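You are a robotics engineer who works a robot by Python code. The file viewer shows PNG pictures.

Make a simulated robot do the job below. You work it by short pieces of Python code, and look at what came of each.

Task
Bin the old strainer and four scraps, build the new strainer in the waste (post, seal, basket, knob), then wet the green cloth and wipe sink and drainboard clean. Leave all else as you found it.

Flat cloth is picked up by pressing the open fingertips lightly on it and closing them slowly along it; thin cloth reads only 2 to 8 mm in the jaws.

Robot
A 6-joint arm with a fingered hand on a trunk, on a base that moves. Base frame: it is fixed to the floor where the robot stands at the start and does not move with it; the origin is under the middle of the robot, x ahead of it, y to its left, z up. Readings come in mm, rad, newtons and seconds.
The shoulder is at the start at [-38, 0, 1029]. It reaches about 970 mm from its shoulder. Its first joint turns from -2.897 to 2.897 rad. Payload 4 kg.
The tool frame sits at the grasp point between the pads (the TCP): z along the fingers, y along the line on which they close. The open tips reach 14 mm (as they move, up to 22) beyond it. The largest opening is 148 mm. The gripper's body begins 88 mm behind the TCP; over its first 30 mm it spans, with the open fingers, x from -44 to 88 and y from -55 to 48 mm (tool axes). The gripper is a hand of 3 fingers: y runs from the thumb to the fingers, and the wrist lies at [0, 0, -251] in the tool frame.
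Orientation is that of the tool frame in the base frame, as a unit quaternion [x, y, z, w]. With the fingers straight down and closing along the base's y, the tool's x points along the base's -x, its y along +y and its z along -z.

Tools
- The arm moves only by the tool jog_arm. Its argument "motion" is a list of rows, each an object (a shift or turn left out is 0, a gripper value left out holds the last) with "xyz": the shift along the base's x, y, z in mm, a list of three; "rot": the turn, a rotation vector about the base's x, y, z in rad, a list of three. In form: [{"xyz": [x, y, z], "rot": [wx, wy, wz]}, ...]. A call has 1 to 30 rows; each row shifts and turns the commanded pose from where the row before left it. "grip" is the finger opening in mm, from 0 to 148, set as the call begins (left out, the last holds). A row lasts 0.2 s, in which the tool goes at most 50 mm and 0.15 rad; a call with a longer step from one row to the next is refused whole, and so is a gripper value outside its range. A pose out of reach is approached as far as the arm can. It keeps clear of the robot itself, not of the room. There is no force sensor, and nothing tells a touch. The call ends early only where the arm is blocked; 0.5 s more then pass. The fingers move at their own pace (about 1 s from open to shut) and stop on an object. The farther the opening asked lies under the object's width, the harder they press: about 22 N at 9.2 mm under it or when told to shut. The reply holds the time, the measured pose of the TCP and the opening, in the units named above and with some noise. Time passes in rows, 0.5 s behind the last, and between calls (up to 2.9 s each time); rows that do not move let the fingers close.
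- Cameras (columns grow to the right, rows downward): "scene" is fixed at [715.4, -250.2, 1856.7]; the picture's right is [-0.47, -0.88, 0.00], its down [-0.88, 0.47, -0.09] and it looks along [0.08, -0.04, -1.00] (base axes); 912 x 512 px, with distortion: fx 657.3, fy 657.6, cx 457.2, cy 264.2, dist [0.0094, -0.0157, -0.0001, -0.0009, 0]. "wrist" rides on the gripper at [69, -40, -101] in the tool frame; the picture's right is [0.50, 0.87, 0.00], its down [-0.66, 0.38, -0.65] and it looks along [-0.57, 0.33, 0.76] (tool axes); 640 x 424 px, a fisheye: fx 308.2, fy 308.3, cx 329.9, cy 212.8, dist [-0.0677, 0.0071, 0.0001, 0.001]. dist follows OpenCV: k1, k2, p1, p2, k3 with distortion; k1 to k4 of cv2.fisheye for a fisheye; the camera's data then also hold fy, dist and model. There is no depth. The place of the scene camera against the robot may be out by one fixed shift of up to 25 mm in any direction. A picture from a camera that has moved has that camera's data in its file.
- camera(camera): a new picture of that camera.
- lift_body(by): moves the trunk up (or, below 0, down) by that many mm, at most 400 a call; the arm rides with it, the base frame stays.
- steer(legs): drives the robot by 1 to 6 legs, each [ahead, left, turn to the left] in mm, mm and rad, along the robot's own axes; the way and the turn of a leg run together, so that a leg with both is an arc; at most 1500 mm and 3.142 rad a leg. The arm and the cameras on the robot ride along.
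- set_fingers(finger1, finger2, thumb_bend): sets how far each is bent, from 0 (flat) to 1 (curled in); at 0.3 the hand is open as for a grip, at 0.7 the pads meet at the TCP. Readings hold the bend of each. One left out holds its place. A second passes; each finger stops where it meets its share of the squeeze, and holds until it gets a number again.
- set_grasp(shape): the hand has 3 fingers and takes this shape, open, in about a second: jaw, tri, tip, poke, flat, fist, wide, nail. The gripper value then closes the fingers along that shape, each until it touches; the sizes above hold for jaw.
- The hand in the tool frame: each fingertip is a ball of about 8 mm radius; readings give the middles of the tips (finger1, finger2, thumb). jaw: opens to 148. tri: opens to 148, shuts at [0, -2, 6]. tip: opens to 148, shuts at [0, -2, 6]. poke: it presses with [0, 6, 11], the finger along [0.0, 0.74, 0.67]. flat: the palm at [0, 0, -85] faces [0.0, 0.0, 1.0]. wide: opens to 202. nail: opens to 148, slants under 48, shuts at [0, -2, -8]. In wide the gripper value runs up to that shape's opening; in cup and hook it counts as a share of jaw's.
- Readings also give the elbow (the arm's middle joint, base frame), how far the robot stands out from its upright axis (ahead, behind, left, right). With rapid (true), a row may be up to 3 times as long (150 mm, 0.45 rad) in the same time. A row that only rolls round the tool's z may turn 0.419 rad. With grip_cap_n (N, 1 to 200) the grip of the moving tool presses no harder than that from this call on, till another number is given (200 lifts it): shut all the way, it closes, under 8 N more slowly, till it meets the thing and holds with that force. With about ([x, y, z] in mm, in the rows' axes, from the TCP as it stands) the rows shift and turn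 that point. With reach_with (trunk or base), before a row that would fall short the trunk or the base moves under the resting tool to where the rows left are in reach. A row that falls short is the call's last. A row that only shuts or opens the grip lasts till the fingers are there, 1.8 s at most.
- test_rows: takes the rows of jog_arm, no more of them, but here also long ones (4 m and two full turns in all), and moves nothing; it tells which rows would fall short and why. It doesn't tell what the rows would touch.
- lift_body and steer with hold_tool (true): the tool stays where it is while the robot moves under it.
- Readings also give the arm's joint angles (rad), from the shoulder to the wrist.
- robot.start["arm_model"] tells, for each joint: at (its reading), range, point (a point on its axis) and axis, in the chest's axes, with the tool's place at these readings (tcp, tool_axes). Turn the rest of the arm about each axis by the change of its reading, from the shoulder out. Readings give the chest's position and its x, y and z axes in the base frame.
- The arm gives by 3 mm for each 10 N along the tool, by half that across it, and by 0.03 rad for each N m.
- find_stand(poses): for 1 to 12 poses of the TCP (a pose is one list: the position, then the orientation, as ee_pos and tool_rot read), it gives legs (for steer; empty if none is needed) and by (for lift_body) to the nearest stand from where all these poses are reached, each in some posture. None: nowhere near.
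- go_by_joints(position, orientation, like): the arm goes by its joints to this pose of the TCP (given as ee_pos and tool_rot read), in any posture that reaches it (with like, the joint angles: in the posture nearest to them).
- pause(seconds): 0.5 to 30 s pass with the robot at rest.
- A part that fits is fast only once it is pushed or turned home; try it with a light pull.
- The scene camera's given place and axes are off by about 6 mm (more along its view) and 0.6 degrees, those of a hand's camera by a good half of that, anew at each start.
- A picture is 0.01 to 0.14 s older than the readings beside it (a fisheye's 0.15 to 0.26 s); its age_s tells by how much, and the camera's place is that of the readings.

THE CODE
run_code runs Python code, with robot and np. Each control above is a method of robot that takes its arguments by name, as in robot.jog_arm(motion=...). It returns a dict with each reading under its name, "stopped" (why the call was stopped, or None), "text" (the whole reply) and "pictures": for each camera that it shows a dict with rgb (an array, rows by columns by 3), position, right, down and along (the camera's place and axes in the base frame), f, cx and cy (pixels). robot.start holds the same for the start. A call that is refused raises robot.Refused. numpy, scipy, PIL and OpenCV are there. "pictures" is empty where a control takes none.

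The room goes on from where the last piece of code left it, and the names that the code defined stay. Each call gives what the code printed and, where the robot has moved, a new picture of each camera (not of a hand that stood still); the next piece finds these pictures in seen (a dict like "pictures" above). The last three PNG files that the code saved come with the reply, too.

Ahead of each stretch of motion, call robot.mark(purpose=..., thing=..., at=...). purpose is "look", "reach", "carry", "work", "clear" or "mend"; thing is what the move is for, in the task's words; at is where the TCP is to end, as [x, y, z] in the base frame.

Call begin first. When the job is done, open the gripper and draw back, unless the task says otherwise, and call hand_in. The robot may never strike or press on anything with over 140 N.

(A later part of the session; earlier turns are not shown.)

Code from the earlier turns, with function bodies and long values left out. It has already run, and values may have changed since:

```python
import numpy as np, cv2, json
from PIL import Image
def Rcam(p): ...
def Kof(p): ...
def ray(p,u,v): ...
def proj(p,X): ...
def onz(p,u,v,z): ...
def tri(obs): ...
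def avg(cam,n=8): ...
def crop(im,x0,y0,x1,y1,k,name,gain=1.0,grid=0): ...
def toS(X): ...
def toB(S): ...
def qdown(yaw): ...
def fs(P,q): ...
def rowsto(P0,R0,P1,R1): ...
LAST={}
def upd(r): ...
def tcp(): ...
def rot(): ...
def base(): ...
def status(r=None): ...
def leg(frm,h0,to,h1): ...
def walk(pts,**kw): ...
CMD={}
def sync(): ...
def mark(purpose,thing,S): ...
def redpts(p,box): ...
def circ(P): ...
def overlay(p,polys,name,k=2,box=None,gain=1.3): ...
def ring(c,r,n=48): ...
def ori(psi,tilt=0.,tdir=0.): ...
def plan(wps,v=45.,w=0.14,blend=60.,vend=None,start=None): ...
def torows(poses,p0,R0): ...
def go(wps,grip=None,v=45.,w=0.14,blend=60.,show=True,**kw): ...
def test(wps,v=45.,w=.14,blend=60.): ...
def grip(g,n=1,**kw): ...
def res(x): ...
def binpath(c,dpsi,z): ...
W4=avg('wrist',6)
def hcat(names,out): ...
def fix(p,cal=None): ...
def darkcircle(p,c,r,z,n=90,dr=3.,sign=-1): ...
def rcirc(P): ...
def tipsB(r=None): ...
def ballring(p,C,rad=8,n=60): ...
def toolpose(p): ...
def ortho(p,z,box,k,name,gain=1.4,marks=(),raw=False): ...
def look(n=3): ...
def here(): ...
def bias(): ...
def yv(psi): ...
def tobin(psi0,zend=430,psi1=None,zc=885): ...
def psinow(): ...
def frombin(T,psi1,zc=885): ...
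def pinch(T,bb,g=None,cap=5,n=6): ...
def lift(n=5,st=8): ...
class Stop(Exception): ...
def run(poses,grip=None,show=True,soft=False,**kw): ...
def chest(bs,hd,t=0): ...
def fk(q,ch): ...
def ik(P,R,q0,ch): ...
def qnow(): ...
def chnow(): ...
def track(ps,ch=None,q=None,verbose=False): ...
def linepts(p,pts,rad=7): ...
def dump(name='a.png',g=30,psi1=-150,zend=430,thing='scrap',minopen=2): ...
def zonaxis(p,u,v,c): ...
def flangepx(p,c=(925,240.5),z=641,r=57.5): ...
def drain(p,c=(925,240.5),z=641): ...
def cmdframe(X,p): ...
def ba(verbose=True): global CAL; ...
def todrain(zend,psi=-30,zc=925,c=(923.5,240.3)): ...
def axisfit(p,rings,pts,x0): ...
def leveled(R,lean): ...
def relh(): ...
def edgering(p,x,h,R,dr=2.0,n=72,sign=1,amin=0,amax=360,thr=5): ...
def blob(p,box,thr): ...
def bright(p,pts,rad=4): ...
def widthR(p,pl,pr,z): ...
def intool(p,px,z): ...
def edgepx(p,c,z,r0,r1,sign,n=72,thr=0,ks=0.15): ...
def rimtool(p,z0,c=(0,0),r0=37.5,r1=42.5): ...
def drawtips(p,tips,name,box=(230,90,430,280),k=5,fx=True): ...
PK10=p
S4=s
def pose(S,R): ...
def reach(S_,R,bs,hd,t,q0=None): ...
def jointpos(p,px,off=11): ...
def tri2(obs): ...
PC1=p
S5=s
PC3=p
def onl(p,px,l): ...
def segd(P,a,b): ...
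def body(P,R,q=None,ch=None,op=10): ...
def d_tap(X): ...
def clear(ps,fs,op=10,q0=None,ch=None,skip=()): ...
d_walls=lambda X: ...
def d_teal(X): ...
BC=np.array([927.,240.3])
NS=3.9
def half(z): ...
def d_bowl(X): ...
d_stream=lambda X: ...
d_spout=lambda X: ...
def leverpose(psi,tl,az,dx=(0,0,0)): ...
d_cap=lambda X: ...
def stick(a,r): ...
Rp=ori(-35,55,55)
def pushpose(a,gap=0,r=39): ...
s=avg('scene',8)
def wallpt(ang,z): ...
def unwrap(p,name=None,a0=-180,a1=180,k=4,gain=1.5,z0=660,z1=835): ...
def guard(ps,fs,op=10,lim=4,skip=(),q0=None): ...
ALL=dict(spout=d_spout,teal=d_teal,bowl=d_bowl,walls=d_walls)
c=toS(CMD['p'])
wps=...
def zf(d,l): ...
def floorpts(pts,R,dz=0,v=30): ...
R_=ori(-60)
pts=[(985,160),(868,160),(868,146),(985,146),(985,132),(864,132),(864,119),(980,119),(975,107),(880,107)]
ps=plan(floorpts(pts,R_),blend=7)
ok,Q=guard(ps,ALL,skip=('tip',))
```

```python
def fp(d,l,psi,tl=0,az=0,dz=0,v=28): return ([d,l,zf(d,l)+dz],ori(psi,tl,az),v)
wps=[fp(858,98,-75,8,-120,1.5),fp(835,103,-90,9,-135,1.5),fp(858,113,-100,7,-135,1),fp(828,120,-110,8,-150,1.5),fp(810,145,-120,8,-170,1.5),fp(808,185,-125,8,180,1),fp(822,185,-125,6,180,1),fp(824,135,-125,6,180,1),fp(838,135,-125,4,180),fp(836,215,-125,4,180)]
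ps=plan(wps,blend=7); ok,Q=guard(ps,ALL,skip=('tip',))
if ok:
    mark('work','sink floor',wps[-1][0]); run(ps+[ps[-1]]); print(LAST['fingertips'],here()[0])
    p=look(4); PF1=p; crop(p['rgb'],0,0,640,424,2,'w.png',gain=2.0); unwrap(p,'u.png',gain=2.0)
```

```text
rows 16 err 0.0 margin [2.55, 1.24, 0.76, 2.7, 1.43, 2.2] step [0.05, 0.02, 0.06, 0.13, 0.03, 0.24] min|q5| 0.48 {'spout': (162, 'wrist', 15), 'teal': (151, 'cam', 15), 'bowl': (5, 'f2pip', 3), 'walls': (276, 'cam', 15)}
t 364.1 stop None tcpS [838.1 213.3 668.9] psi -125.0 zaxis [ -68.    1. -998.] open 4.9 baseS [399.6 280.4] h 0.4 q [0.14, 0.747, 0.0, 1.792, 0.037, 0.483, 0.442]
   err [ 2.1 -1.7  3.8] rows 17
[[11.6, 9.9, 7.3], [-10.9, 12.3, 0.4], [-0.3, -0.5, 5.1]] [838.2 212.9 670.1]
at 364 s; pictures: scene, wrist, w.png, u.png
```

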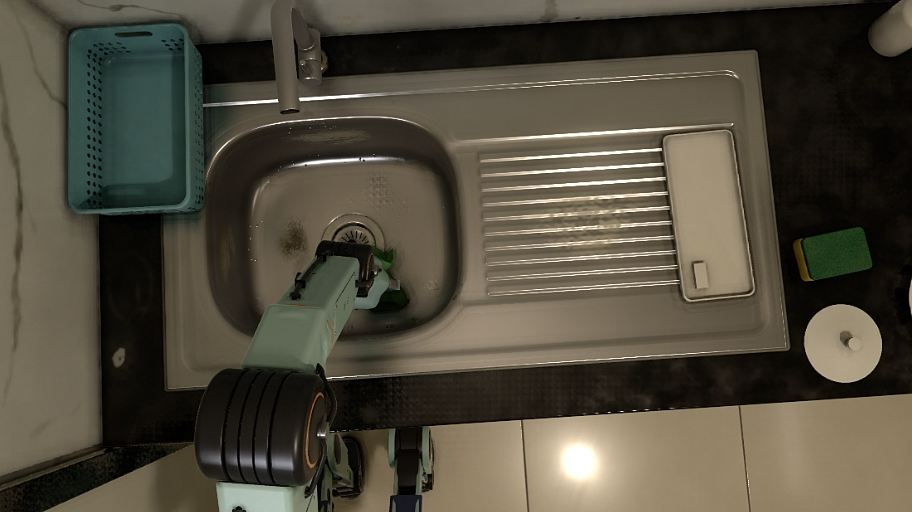

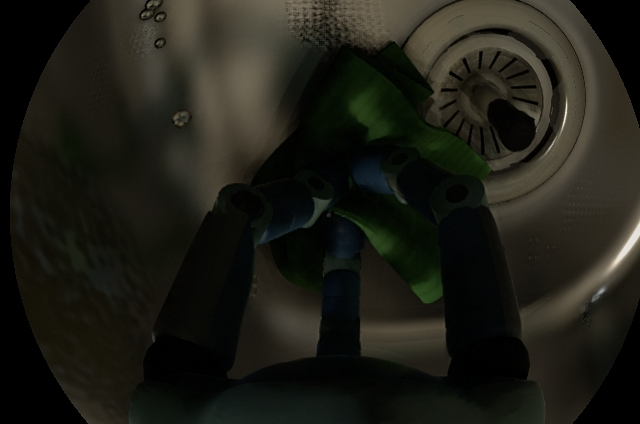

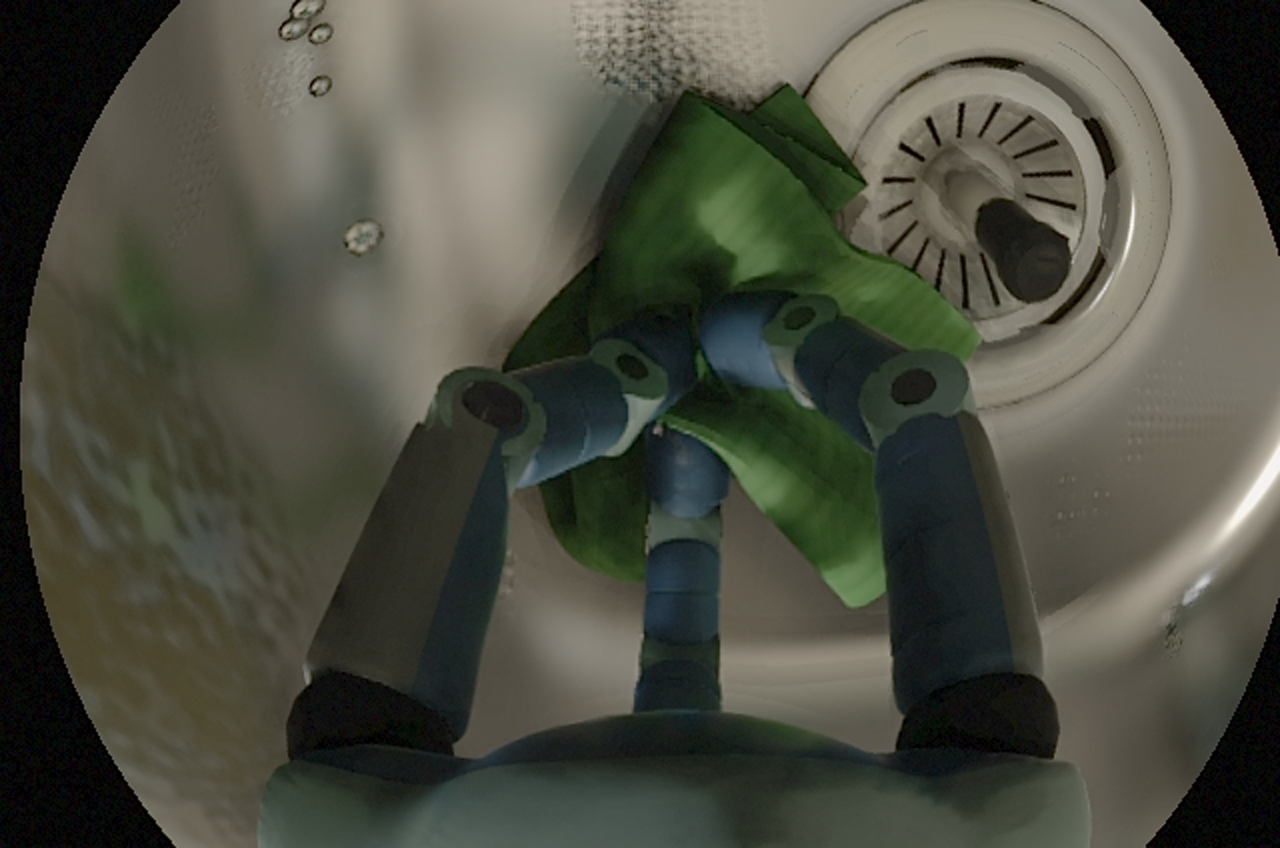

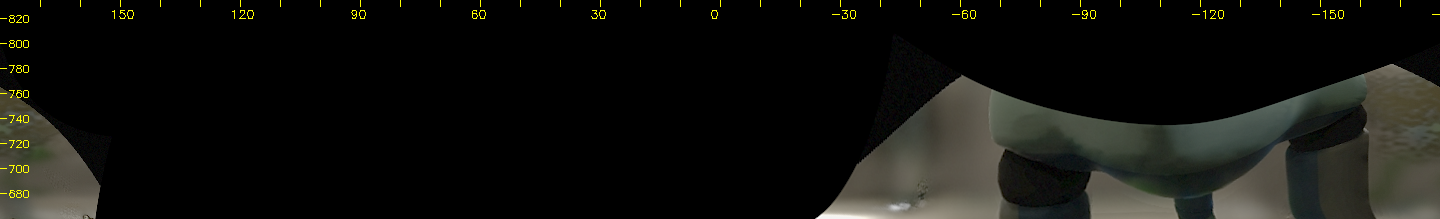

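```python
s=avg('scene',10)
a=ortho(S5,647,(770,1080,50,280),3,None,gain=1.2); b=ortho(s,647,(770,1080,50,280),3,None,gain=1.2)
Image.fromarray(np.hstack([a,b])).save('o.png')
```

```text
at 364 s; pictures: o.png
```

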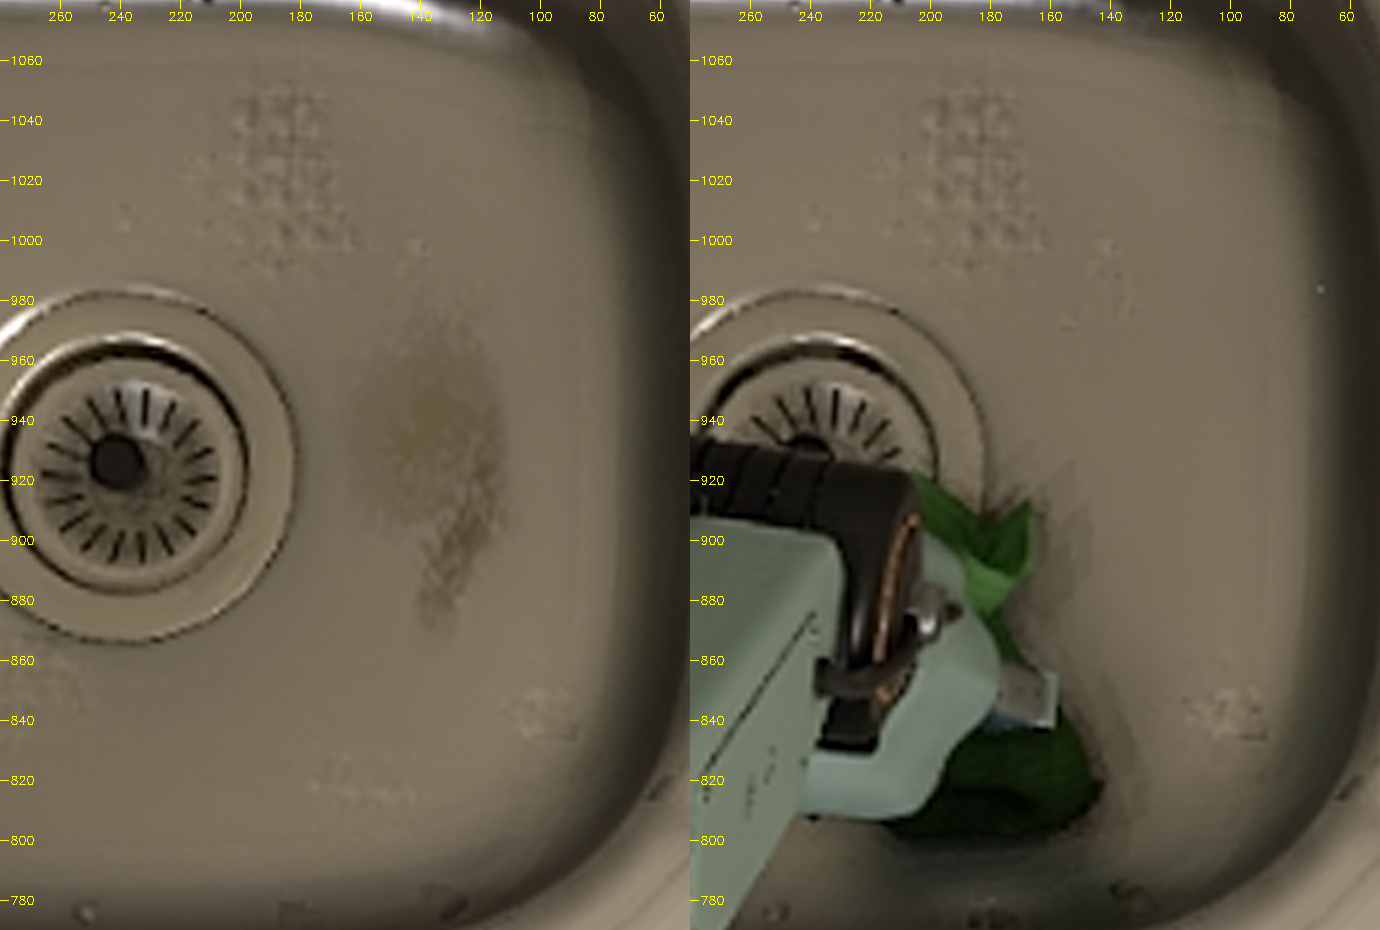

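```python
wps=[fp(846,255,-112,4,180),fp(852,298,-92,4,180),fp(884,314,-68,2,180),fp(985,318,-25),fp(985,331,-15),fp(872,331,-10),fp(872,344,-10),fp(985,344,-10),fp(980,357,-10),fp(880,357,-10),fp(895,370,-10,2,90),fp(965,370,-10,2,90)]
ps=plan(wps,blend=7); ok,Q=guard(ps,ALL,skip=('tip',))
if ok:
    mark('work','sink floor',wps[-1][0]); run(ps); print(LAST['fingertips'],here()[0])
```

```text
rows 30 err 0.0 margin [2.72, 1.08, 0.78, 2.81, 1.25, 1.72] step [0.05, 0.06, 0.14, 0.07, 0.08, 0.14] min|q5| 0.47 {'spout': (95, 'forearm', 12), 'teal': (-4, 'wrist', 29), 'bowl': (14, 'palm', 27), 'walls': (171, 'wrist', 29)}
at 364 s; pictures: none, as the robot has not moved
```

```python
wps=[fp(846,255,-112,4,180),fp(852,298,-92,4,180),fp(884,314,-68,2,180),fp(985,318,-25,2,90),fp(985,331,-15,3,90),fp(872,331,-10,4,90),fp(872,344,-10,4,90),fp(985,344,-10,6,90),fp(980,357,-10,7,90),fp(880,357,-10,7,90),fp(895,370,-10,9,90,.5),fp(965,370,-10,9,90,.5)]
ps=plan(wps,blend=7); ok,Q=guard(ps,ALL,skip=('tip',))
if ok:
    mark('work','sink floor',wps[-1][0]); run(ps); print(LAST['fingertips'],here()[0])
```

```text
rows 30 err 0.0 margin [2.75, 1.09, 0.78, 2.57, 1.25, 1.44] step [0.05, 0.06, 0.14, 0.06, 0.08, 0.15] min|q5| 0.46 {'spout': (92, 'forearm', 12), 'teal': (26, 'wrist', 28), 'bowl': (17, 'thdip', 26), 'walls': (175, 'wrist', 13)}
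t 370.5 stop None tcpS [963.9 369.9 672.1] psi -10.0 zaxis [  -3.  150. -989.] open 5.0 baseS [399.6 280.5] h 0.4 q [-0.077, 0.93, 0.0, 1.318, 0.215, 0.71, -1.484]
   err [-1.1 -0.1  5.2] rows 30
[[7.9, 14.4, 5.4], [-14.0, 9.7, 0.4], [-0.3, -0.5, 5.1]] [965.2 370.6 670.6]
at 371 s; pictures: scene, wrist
```

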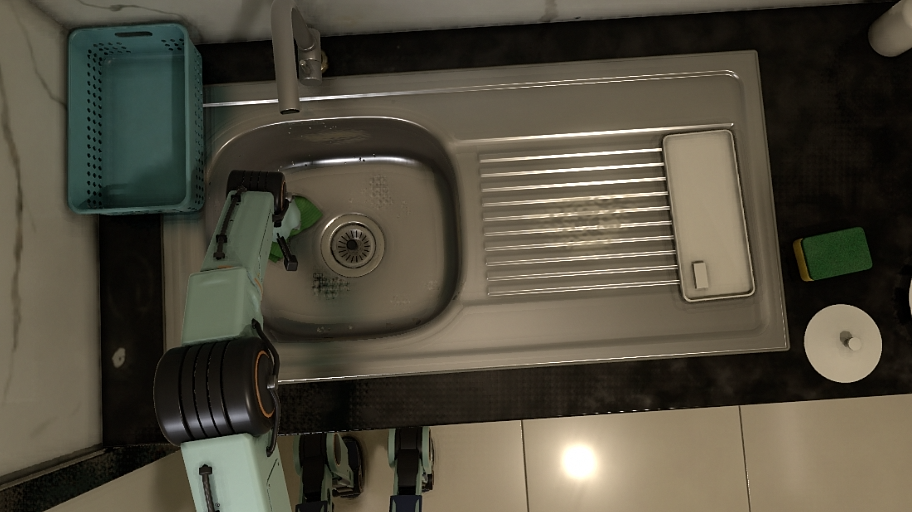

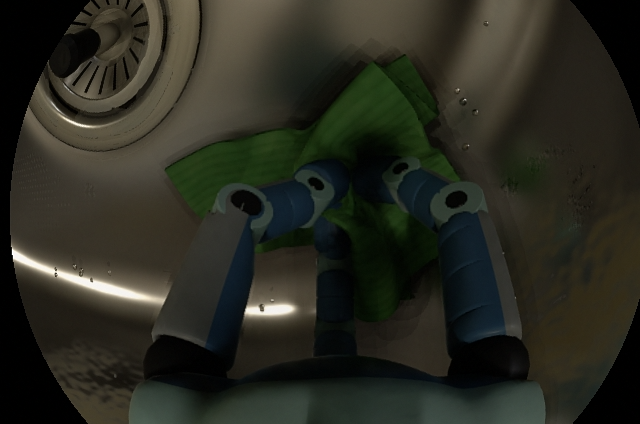

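```python
BC=np.array([924.5,240.3])
def half(z): return np.array([171.5,193.5])+(np.clip(z,680,825)-680)/145*np.array([2.5,2.5])
def wallframe(side,s,z):
    "side: 0 back, 90 left, 180 front, -90 right; s: the coordinate along that wall (l or d). Gives the point and the normal into the wall"
    h=half(z); k=0 if side in (0,180) else 1; j=1-k; sg=1 if side in (0,90) else -1
    u=np.zeros(2); u[j]=s-BC[j]; u[k]=sg*h[k]*(1-(abs(u[j])/h[j])**NS)**(1/NS)
    g=np.sign(u)*(np.abs(u)/h)**(NS-1)/h; return np.r_[BC+u,z],np.r_[g/np.linalg.norm(g),0]
def wp(side,s,z,R,press,v=28):
    W,n=wallframe(side,s,z); T=np.array([toS(R.apply(t)) for t in LAST['fingertips']]); h=T@n
    w=np.exp((h-h.max())/3); lead=(T*w[:,None]).sum(0)/w.sum(); lead=lead-n*(lead@n)
    return (W-lead-n*(h.max()+14.5-press),R,v)
RL_=ori(-10,58,90)
wps=[([968,388,683],ori(-10,28,90),25),([972,400,702],ori(-10,48,90),25),wp(90,975,707,RL_,-4,15),wp(90,975,707,RL_,3,5)]
ps=plan(wps,blend=10); ok,Q=guard(ps,ALL,skip=('tip',),lim=2); print(wps[-1][0])
if ok:
    mark('work','sink wall',wps[-1][0]); run(ps+[ps[-1]]); print(LAST['fingertips'],bias())
```

```text
rows 9 err 0.0 margin [2.72, 0.89, 1.07, 1.73, 0.76, 0.76] step [0.04, 0.08, 0.08, 0.19, 0.11, 0.18] min|q5| 0.71 {'spout': (96, 'forearm', 2), 'teal': (36, 'palm', 0), 'bowl': (15, 'f1dip', 8), 'walls': (179, 'f1dip', 8)}
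[978.3 409.6 697.6]
t 372.6 stop None tcpS [977.9 408.1 697.2] psi -18.1 zaxis [  -2.  847. -532.] open 4.7 baseS [399.6 280.4] h 0.4 q [0.138, 1.161, 0.0, 1.107, 1.124, 1.241, -2.243]
   err [-0.4 -1.5 -0.4] rows 10
[[8.5, 14.4, 6.0], [-13.8, 10.4, 0.7], [-0.3, -0.5, 5.1]] [ 0.  -1.5 -0.4]
at 373 s; pictures: scene, wrist
```

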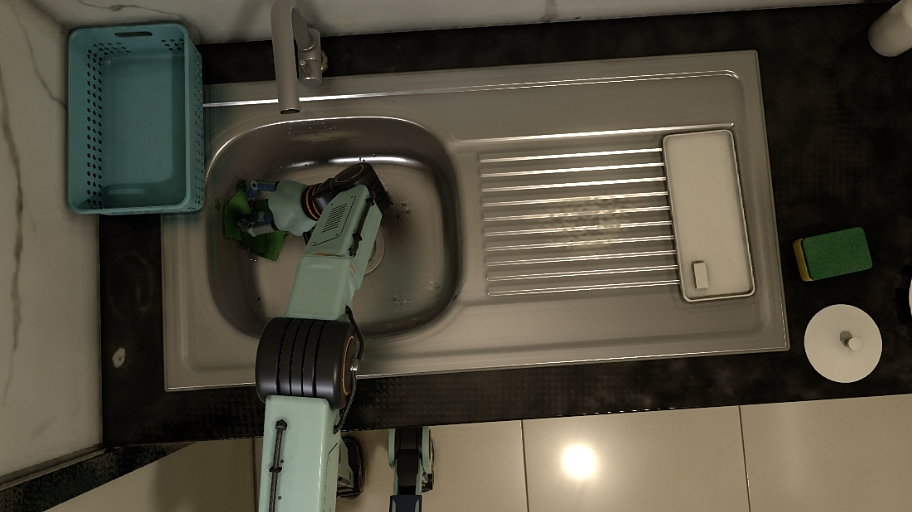

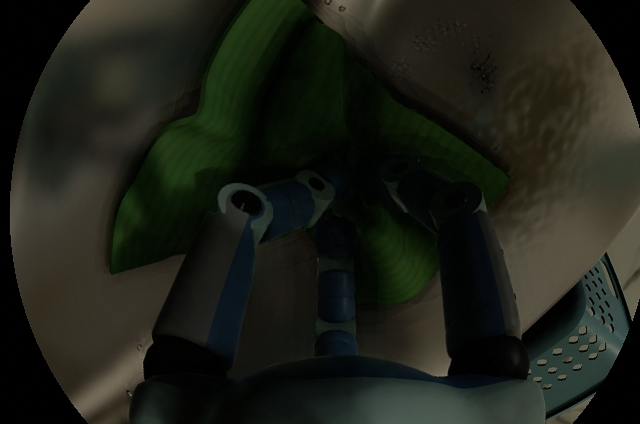

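```python
def stroke(side,s0,s1,z,R,press,v=28,n=4): return [wp(side,s,z,R,press,v) for s in np.linspace(s0,s1,n)]
def werr(side):
    n=np.array([np.cos(np.radians(side)),np.sin(np.radians(side)),0]); b=(bias()+toS(tcp()-CMD['p']))/2; print('pushed back %.1f'%(-b@n),b,LAST['fingertips'],LAST['opening']); return -b@n
ps=plan(stroke(90,975,860,707,RL_,6),blend=5); ok,Q=guard(ps,ALL,skip=('tip',),lim=2)
if ok: run(ps+[ps[-1]],show=False); werr(90)
```

```text
rows 6 err 0.0 margin [2.7, 0.92, 0.93, 1.62, 0.78, 0.41] step [0.01, 0.05, 0.12, 0.02, 0.03, 0.08] min|q5| 1.12 {'spout': (145, 'forearm', 0), 'teal': (76, 'palm', 0), 'bowl': (11, 'f1dip', 5), 'walls': (176, 'f1dip', 3)}
pushed back 3.0 [ 1.  -3.   1.6] [[8.2, 12.8, 7.1], [-13.8, 10.4, 0.7], [-0.3, -0.5, 5.1]] 4.7
at 374 s; pictures: scene, wrist
```

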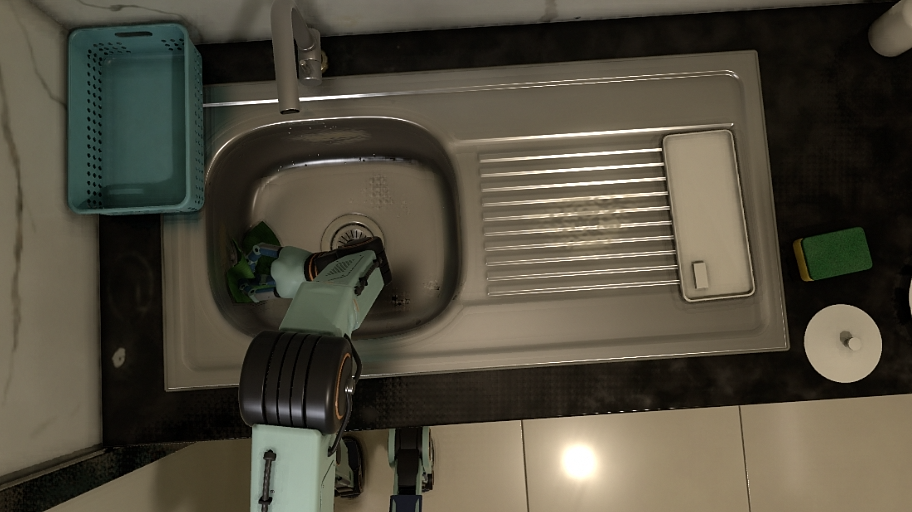

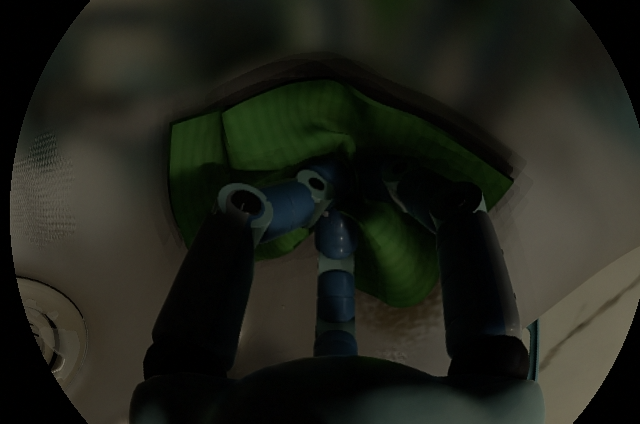

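```python
def raster(side,s0,s1,zs,R,press,v=28):
    out=[]
    for i,z in enumerate(zs): out+=stroke(side,*((s0,s1) if i%2==0 else (s1,s0)),z,R,press,v)
    return out
ps=plan(raster(90,856,978,(722,737,752),RL_,6.5),blend=7); ok,Q=guard(ps,ALL,skip=('tip',),lim=2)
if ok:
    mark('work','sink wall',toS(ps[-1][0])); run(ps,show=False); e=werr(90)
    pr=6.5+np.clip(3.5-e,-3,3)
    ps=plan(raster(90,978,856,(767,782),RL_,pr),blend=7); ok,Q=guard(ps,ALL,skip=('tip',),lim=2)
    if ok: run(ps,show=False); werr(90)
```

```text
rows 16 err 0.0 margin [2.7, 0.96, 0.86, 1.62, 0.75, 0.41] step [0.01, 0.06, 0.14, 0.03, 0.03, 0.08] min|q5| 1.13 {'spout': (112, 'forearm', 15), 'teal': (38, 'f1pip', 15), 'bowl': (9, 'cam', 0), 'walls': (175, 'f1dip', 14)}
pushed back 1.4 [-0.4 -1.4  0.6] [[8.2, 12.8, 7.1], [-13.8, 10.4, 0.7], [-0.3, -0.5, 5.1]] 4.7
rows 11 err 0.0 margin [2.71, 1.03, 0.83, 1.65, 0.74, 0.49] step [0.01, 0.06, 0.14, 0.02, 0.03, 0.08] min|q5| 1.15 {'spout': (91, 'forearm', 10), 'teal': (18, 'f1pip', 10), 'bowl': (8, 'f1dip', 5), 'walls': (172, 'f1dip', 8)}
pushed back 2.2 [-2.  -2.2  1.5] [[8.2, 12.8, 7.1], [-13.8, 10.4, 0.7], [-0.3, -0.5, 5.1]] 4.6
at 381 s; pictures: scene, wrist
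```

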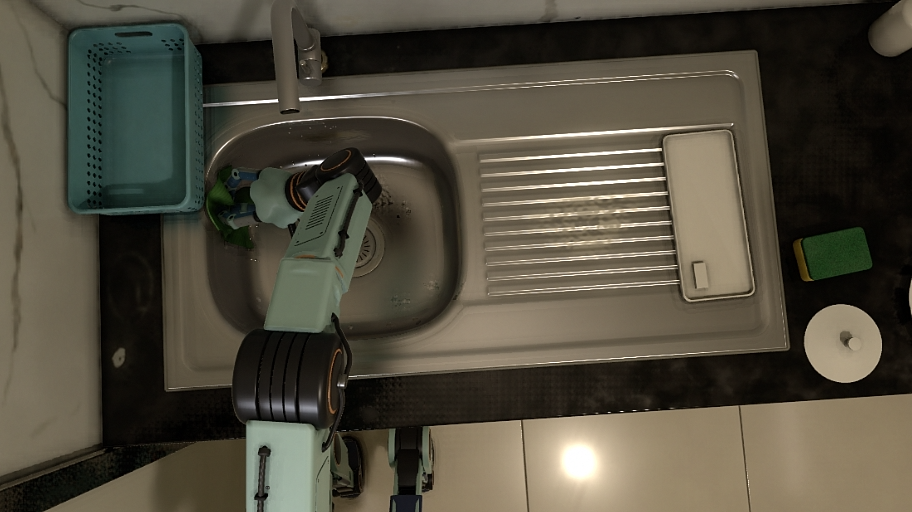

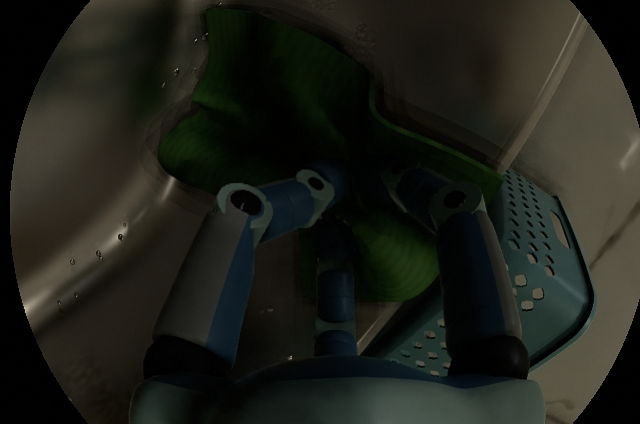

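```python
RB1=ori(-80,60,32)
c=toS(CMD['p'])
wps=[([1025,375,778],ori(-45,56,62),30),wp(0,326,786,RB1,-5,25),wp(0,326,786,RB1,4,5)]
ps=plan(wps,blend=25); ok,Q=guard(ps,ALL,skip=('tip',),lim=2)
ps2=plan(raster(0,326,240,(786,771,756,741,726,711),RB1,5),blend=7,start=ps[-1]); ok2,Q2=guard(ps2,ALL,skip=('tip',),lim=2,q0=Q[-1])
if ok and ok2:
    mark('work','sink wall',wps[-1][0]); run(ps+[ps[-1]],show=False); werr(0)
    s=avg('scene',8); Image.fromarray(np.vstack([unwrap(S5,a0=-40,a1=130,k=7),unwrap(s,a0=-40,a1=130,k=7)])).save('u.png')
```

```text
rows 11 err 0.0 margin [2.7, 1.08, 0.89, 0.7, 0.79, 0.71] step [0.01, 0.03, 0.07, 0.18, 0.08, 0.05] min|q5| 0.73 {'spout': (95, 'forearm', 0), 'teal': (20, 'f1pip', 0), 'bowl': (5, 'f2dip', 10), 'walls': (132, 'f2dip', 10)}
rows 21 err 0.0 margin [2.59, 1.04, 0.94, 0.64, 1.19, 0.63] step [0.05, 0.04, 0.03, 0.07, 0.02, 0.04] min|q5| 0.74 {'spout': (91, 'f2dip', 1), 'teal': (61, 'cam', 6), 'bowl': (2, 'f2dip', 3), 'walls': (130, 'f2dip', 4)}
pushed back 3.6 [-3.6 -1.1  0.7] [[8.9, 13.2, 6.9], [-12.4, 10.5, 1.5], [-0.3, -0.5, 5.1]] 4.4
at 384 s; pictures: scene, wrist, u.png
```

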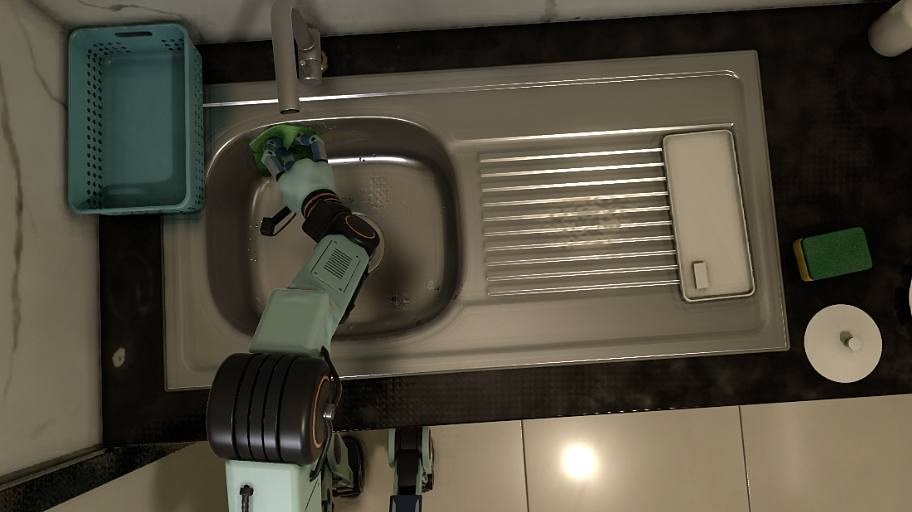

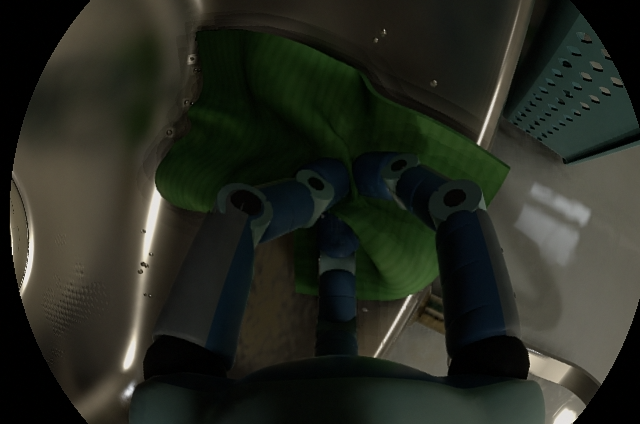

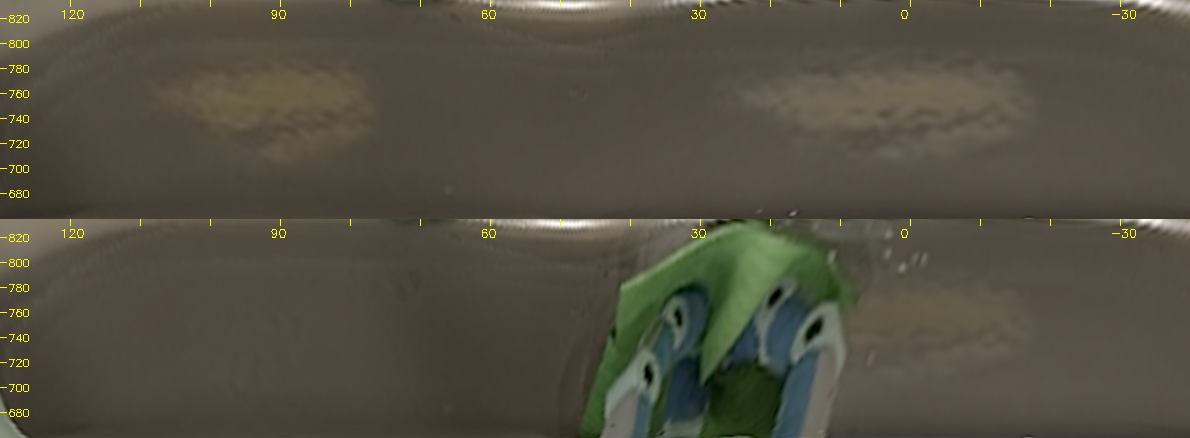

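```python
RB1=ori(-104,60,32)
w=raster(0,326,236,(786,771,756,741,726,711),RB1,5)
w[0]=wp(0,320,786,ori(-88,60,32),4.5); w[1]=wp(0,296,786,ori(-98,60,32),5)
ps=plan(w,blend=7); ok,Q=guard(ps,ALL,skip=('tip',),lim=2)
if ok:
    mark('work','sink wall',w[-1][0]); run(ps[:12],show=False); e=werr(0)
    if abs(e-3.5)>1.6:
        ps=plan(raster(0,236,326,(741,726,711),RB1,5+np.clip(3.5-e,-3,3)),blend=7); print('replan',toS(CMD['p']))
    else: ps=ps[12:]
    run(ps,show=False); werr(0)
```

```text
rows 23 err 0.0 margin [2.57, 1.03, 0.93, 0.64, 1.18, 0.81] step [0.05, 0.03, 0.04, 0.07, 0.02, 0.16] min|q5| 0.74 {'spout': (97, 'f1dip', 3), 'teal': (58, 'cam', 0), 'bowl': (5, 'f2dip', 0), 'walls': (133, 'f2dip', 0)}
pushed back 0.8 [-0.8  2.8  1.8] [[10.0, 11.5, 6.5], [-13.2, 10.8, 0.8], [-0.3, -0.5, 5.1]] 4.3
replan [1074.3  234.9  743. ]
pushed back 6.2 [-6.2 -3.2  0.6] [[10.7, 11.6, 6.7], [-13.2, 10.8, 0.8], [-0.4, -0.4, 5.3]] 4.4
at 390 s; pictures: scene, wrist
```

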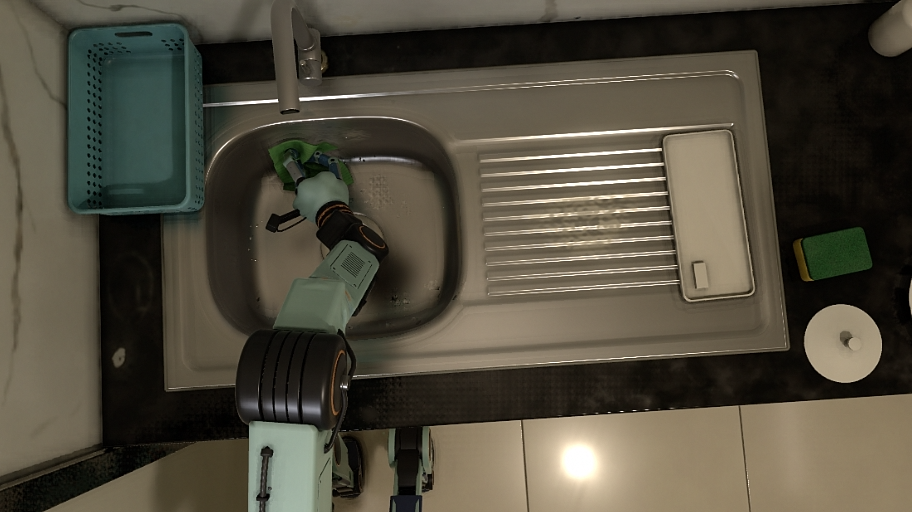

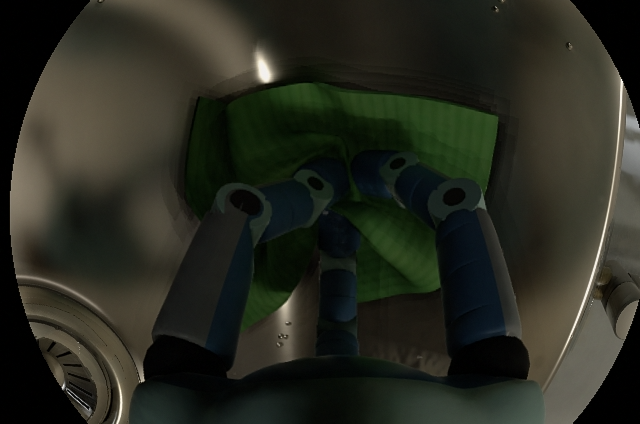

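```python
s=avg('scene',10); Image.fromarray(np.vstack([unwrap(S5,a0=-40,a1=60,k=11),unwrap(s,a0=-40,a1=60,k=11)])).save('u.png')
p=look(4); crop(p['rgb'],230,230,560,380,3.5,'w.png',gain=2.0)
```

```text
at 390 s; pictures: u.png, w.png
```

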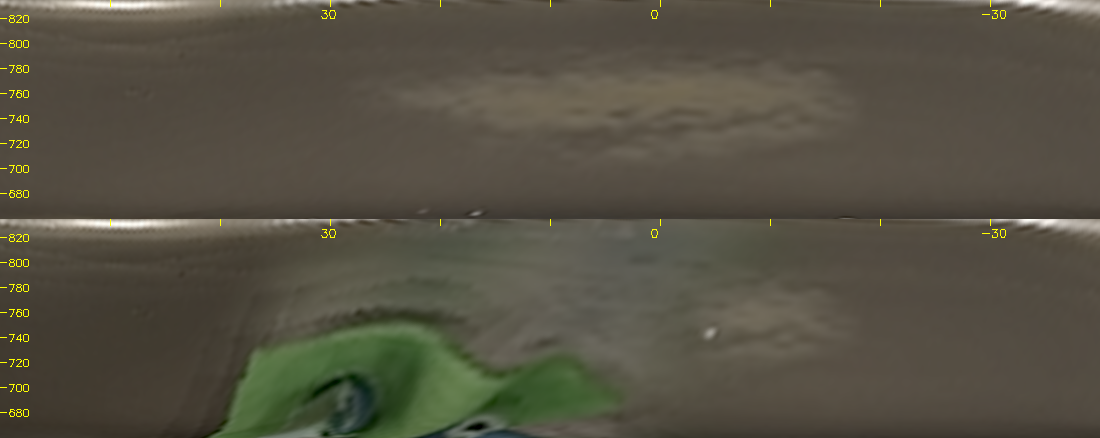

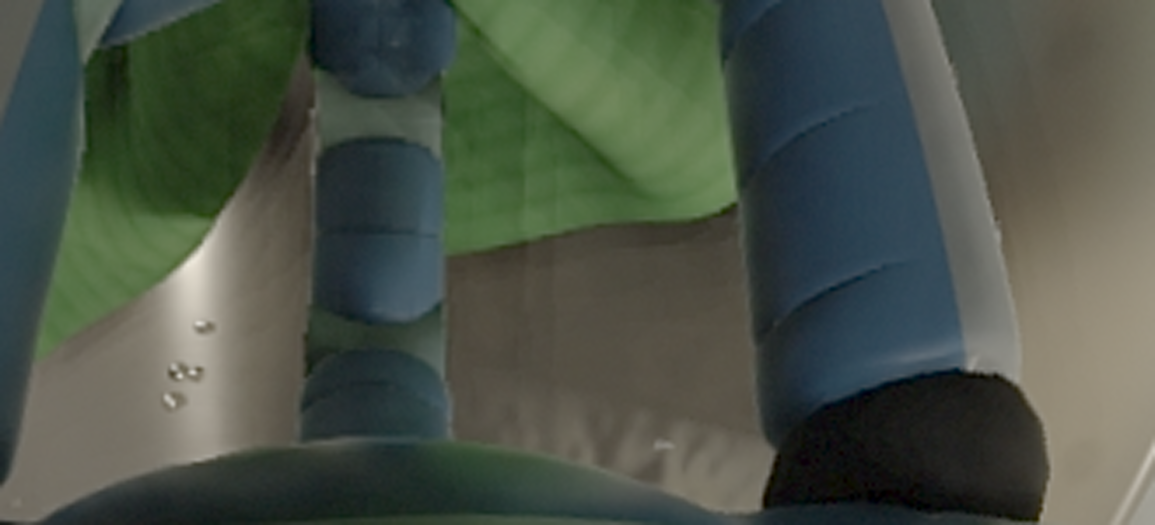

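```python
RF_=ori(-115,52,180)
wps=[([1025,315,722],ori(-106,42,55),35),([900,305,745],ori(-110,28,130),40),([815,312,772],ori(-115,46,174),30),wp(180,312,788,RF_,-6,20),wp(180,312,788,RF_,2,5)]
ps=plan(wps,blend=30); ok,Q=guard(ps,ALL,skip=('tip',),lim=2); print(np.round(Q[-1],2),wps[-1][0])
ps2=plan(raster(180,312,170,(788,773,758,743,728,712),RF_,5),blend=7,start=ps[-1]); ok2,Q2=guard(ps2,ALL,skip=('tip',),lim=2,q0=Q[-1])
if ok and ok2:
    mark('work','sink wall',wps[-1][0]); run(ps+[ps[-1]],show=False); werr(180)
    p=look(4); PF2=p; crop(p['rgb'],0,0,640,424,2,'w.png',gain=2.0)
    s=avg('scene',8); Image.fromarray(np.vstack([unwrap(s,a0=-40,a1=130,k=7),unwrap(p,a0=130,a1=240,k=1190/110,gain=2.0)])).save('u.png')
```

```text
rows 18 err 0.0 margin [2.68, 1.08, 1.03, 0.78, 0.34, 1.2] step [0.03, 0.04, 0.05, 0.29, 0.12, 0.31] min|q5| 0.67 {'spout': (33, 'wrist', 10), 'teal': (46, 'wrist', 16), 'bowl': (0, 'thdip', 17), 'walls': (144, 'f2dip', 0)}
[-0.1  0.9  1.3  0.   1.6  0.5] [769.1 312.5 791.7]
rows 33 err 0.0 margin [2.69, 1.01, 1.2, 2.75, 0.36, 2.53] step [0.05, 0.03, 0.03, 0.03, 0.02, 0.04] min|q5| 1.56 {'spout': (63, 'wrist', 2), 'teal': (44, 'wrist', 32), 'bowl': (-3, 'thdip', 32), 'walls': (178, 'cam', 32)}
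at 390 s; pictures: none, as the robot has not moved
```

```python
_body0=body
def body(P,R,q=None,ch=None,op=10):
    out=_body0(P,R,q,ch,op)
    if op==10:
        rr={n:np.hypot(*t[:2]) for n,t in zip(('f1','f2','th'),LAST['fingertips'])}
        for i,(X,r,n) in enumerate(out):
            if n.endswith('dip'):
                az=np.radians({'f1':30,'f2':150,'th':-90}[n[:2]]); out[i]=(toS(P+R.apply([np.cos(az)*(rr[n[:2]]+16.5),np.sin(az)*(rr[n[:2]]+16.5),-13])),r,n)
    return out
RF_=ori(-115,58,180)
wps=[([1020,315,722],ori(-106,42,55),35),([895,305,745],ori(-110,30,130),40),([812,312,772],ori(-115,50,174),30),wp(180,312,788,RF_,-6,20),wp(180,312,788,RF_,2,5)]
ps=plan(wps,blend=30); ok,Q=guard(ps,ALL,skip=('tip',),lim=2); print(np.round(Q[-1],2),wps[-1][0])
ps2=plan(raster(180,312,170,(788,773,758,743,728,712),RF_,5),blend=7,start=ps[-1]); ok2,Q2=guard(ps2,ALL,skip=('tip',),lim=2,q0=Q[-1])
if ok and ok2:
    mark('work','sink wall',wps[-1][0]); run(ps+[ps[-1]],show=False); werr(180)
    p=look(4); PF2=p; crop(p['rgb'],0,0,640,424,2,'w.png',gain=2.0)
    s=avg('scene',8); Image.fromarray(np.vstack([unwrap(s,a0=-40,a1=130,k=7),unwrap(p,a0=80,a1=250,k=7,gain=2.0)])).save('u.png')
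```

```text
rows 19 err 0.0 margin [2.68, 1.07, 1.03, 0.77, 0.21, 1.19] step [0.03, 0.04, 0.04, 0.28, 0.12, 0.29] min|q5| 0.67 {'spout': (37, 'wrist', 11), 'teal': (45, 'wrist', 18), 'bowl': (9, 'thdip', 18), 'walls': (143, 'f2dip', 0)}
[-0.   1.   1.2  0.   1.8  0.5] [769.3 312.4 791.7]
rows 33 err 0.0 margin [2.69, 0.93, 1.08, 2.74, 0.23, 2.53] step [0.04, 0.04, 0.03, 0.03, 0.01, 0.04] min|q5| 1.70 {'spout': (75, 'wrist', 2), 'teal': (45, 'wrist', 32), 'bowl': (6, 'thdip', 10), 'walls': (178, 'wrist', 32)}
pushed back 1.7 [ 1.7 -0.2 -1.1] [[10.7, 11.6, 6.7], [-11.7, 11.3, 1.1], [-0.5, -1.1, 5.6]] 4.2
at 394 s; pictures: scene, wrist, w.png, u.png
```

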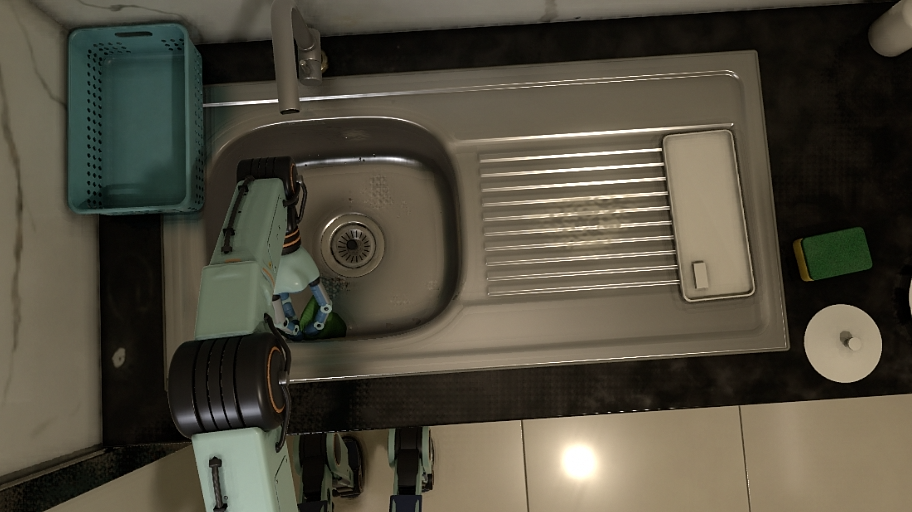

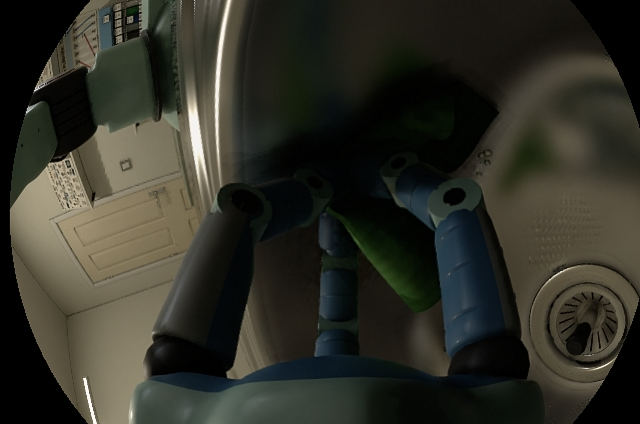

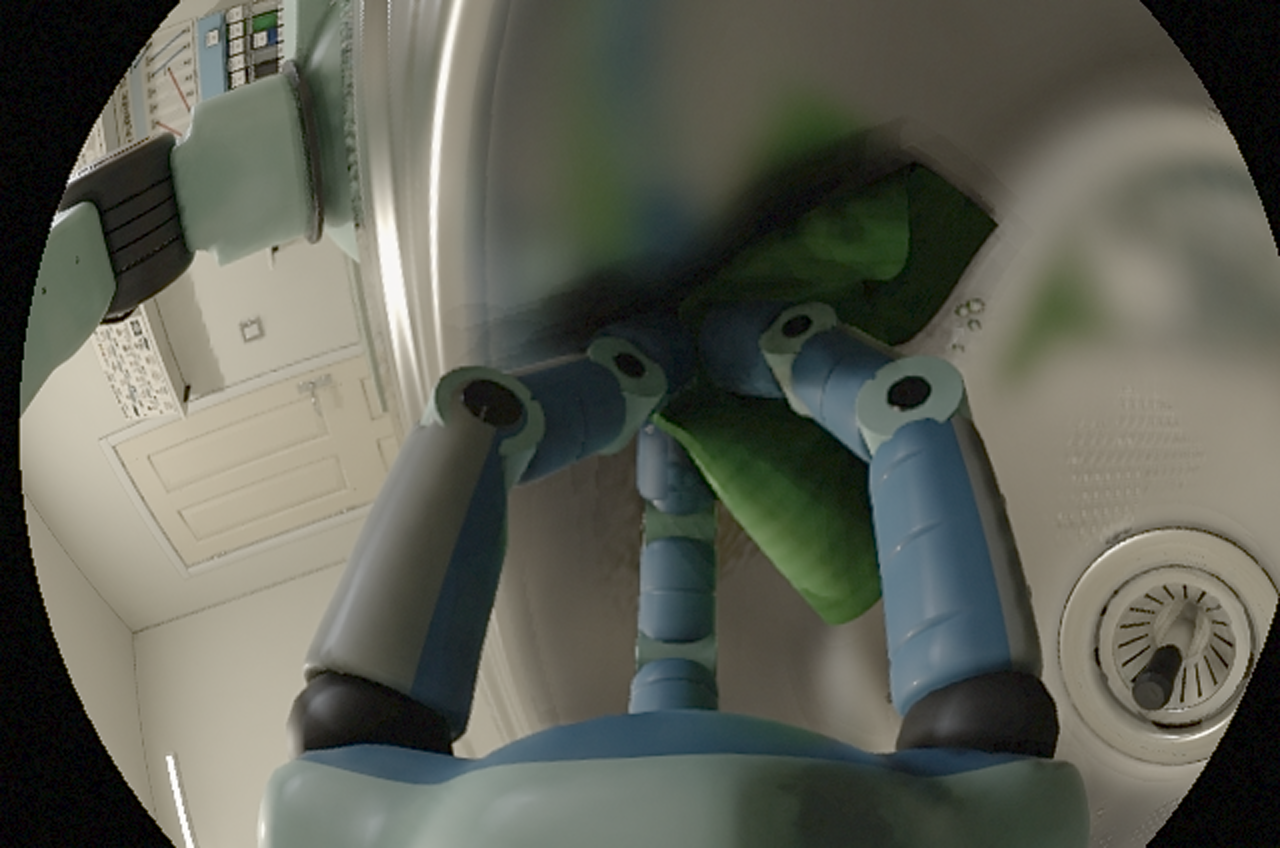

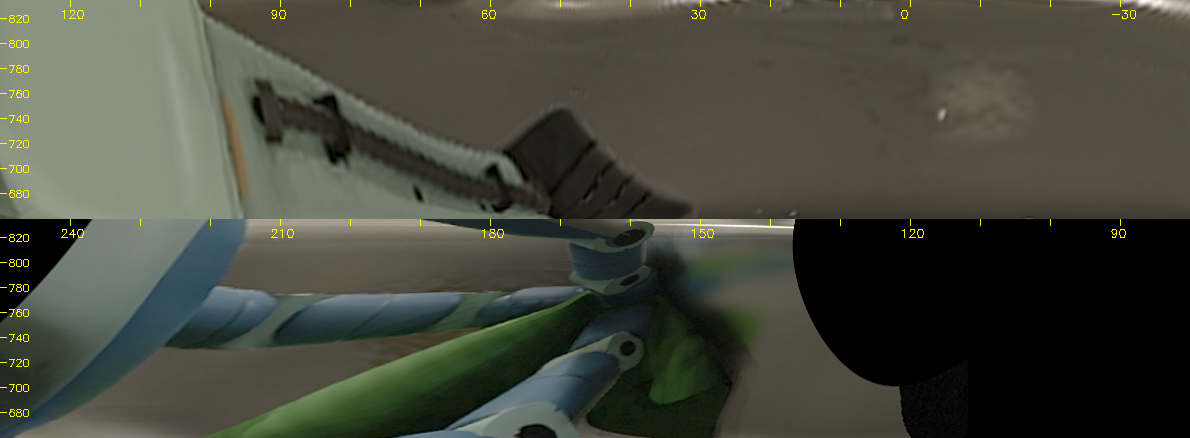

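```python
w=[wp(180,314,775,RF_,-3,15),wp(180,314,708,RF_,-3,25),wp(180,312,712,RF_,4,6)]+raster(180,312,170,(712,727),RF_,5)[1:]+stroke(180,312,170,742,RF_,5)
ps=plan(w,blend=7); ok,Q=guard(ps,ALL,skip=('tip',),lim=2)
if ok:
    mark('work','sink wall',w[-1][0]); run(ps+[ps[-1]],show=False); werr(180)
    p=look(4); PF3=p; crop(p['rgb'],0,0,640,424,2,'w.png',gain=2.2)
    unwrap(p,'u.png',a0=130,a1=240,k=10,gain=2.2)
```

```text
rows 22 err 0.0 margin [2.68, 0.93, 1.07, 2.74, 0.24, 2.53] step [0.04, 0.06, 0.04, 0.03, 0.02, 0.03] min|q5| 1.69 {'spout': (91, 'forearm', 0), 'teal': (43, 'wrist', 1), 'bowl': (6, 'thdip', 15), 'walls': (170, 'wrist', 3)}
pushed back 4.0 [ 4.   2.1 -0.2] [[8.3, 12.5, 6.6], [-11.7, 12.4, 1.3], [0.4, -0.7, 5.3]] 4.1
at 399 s; pictures: scene, wrist, w.png, u.png
```

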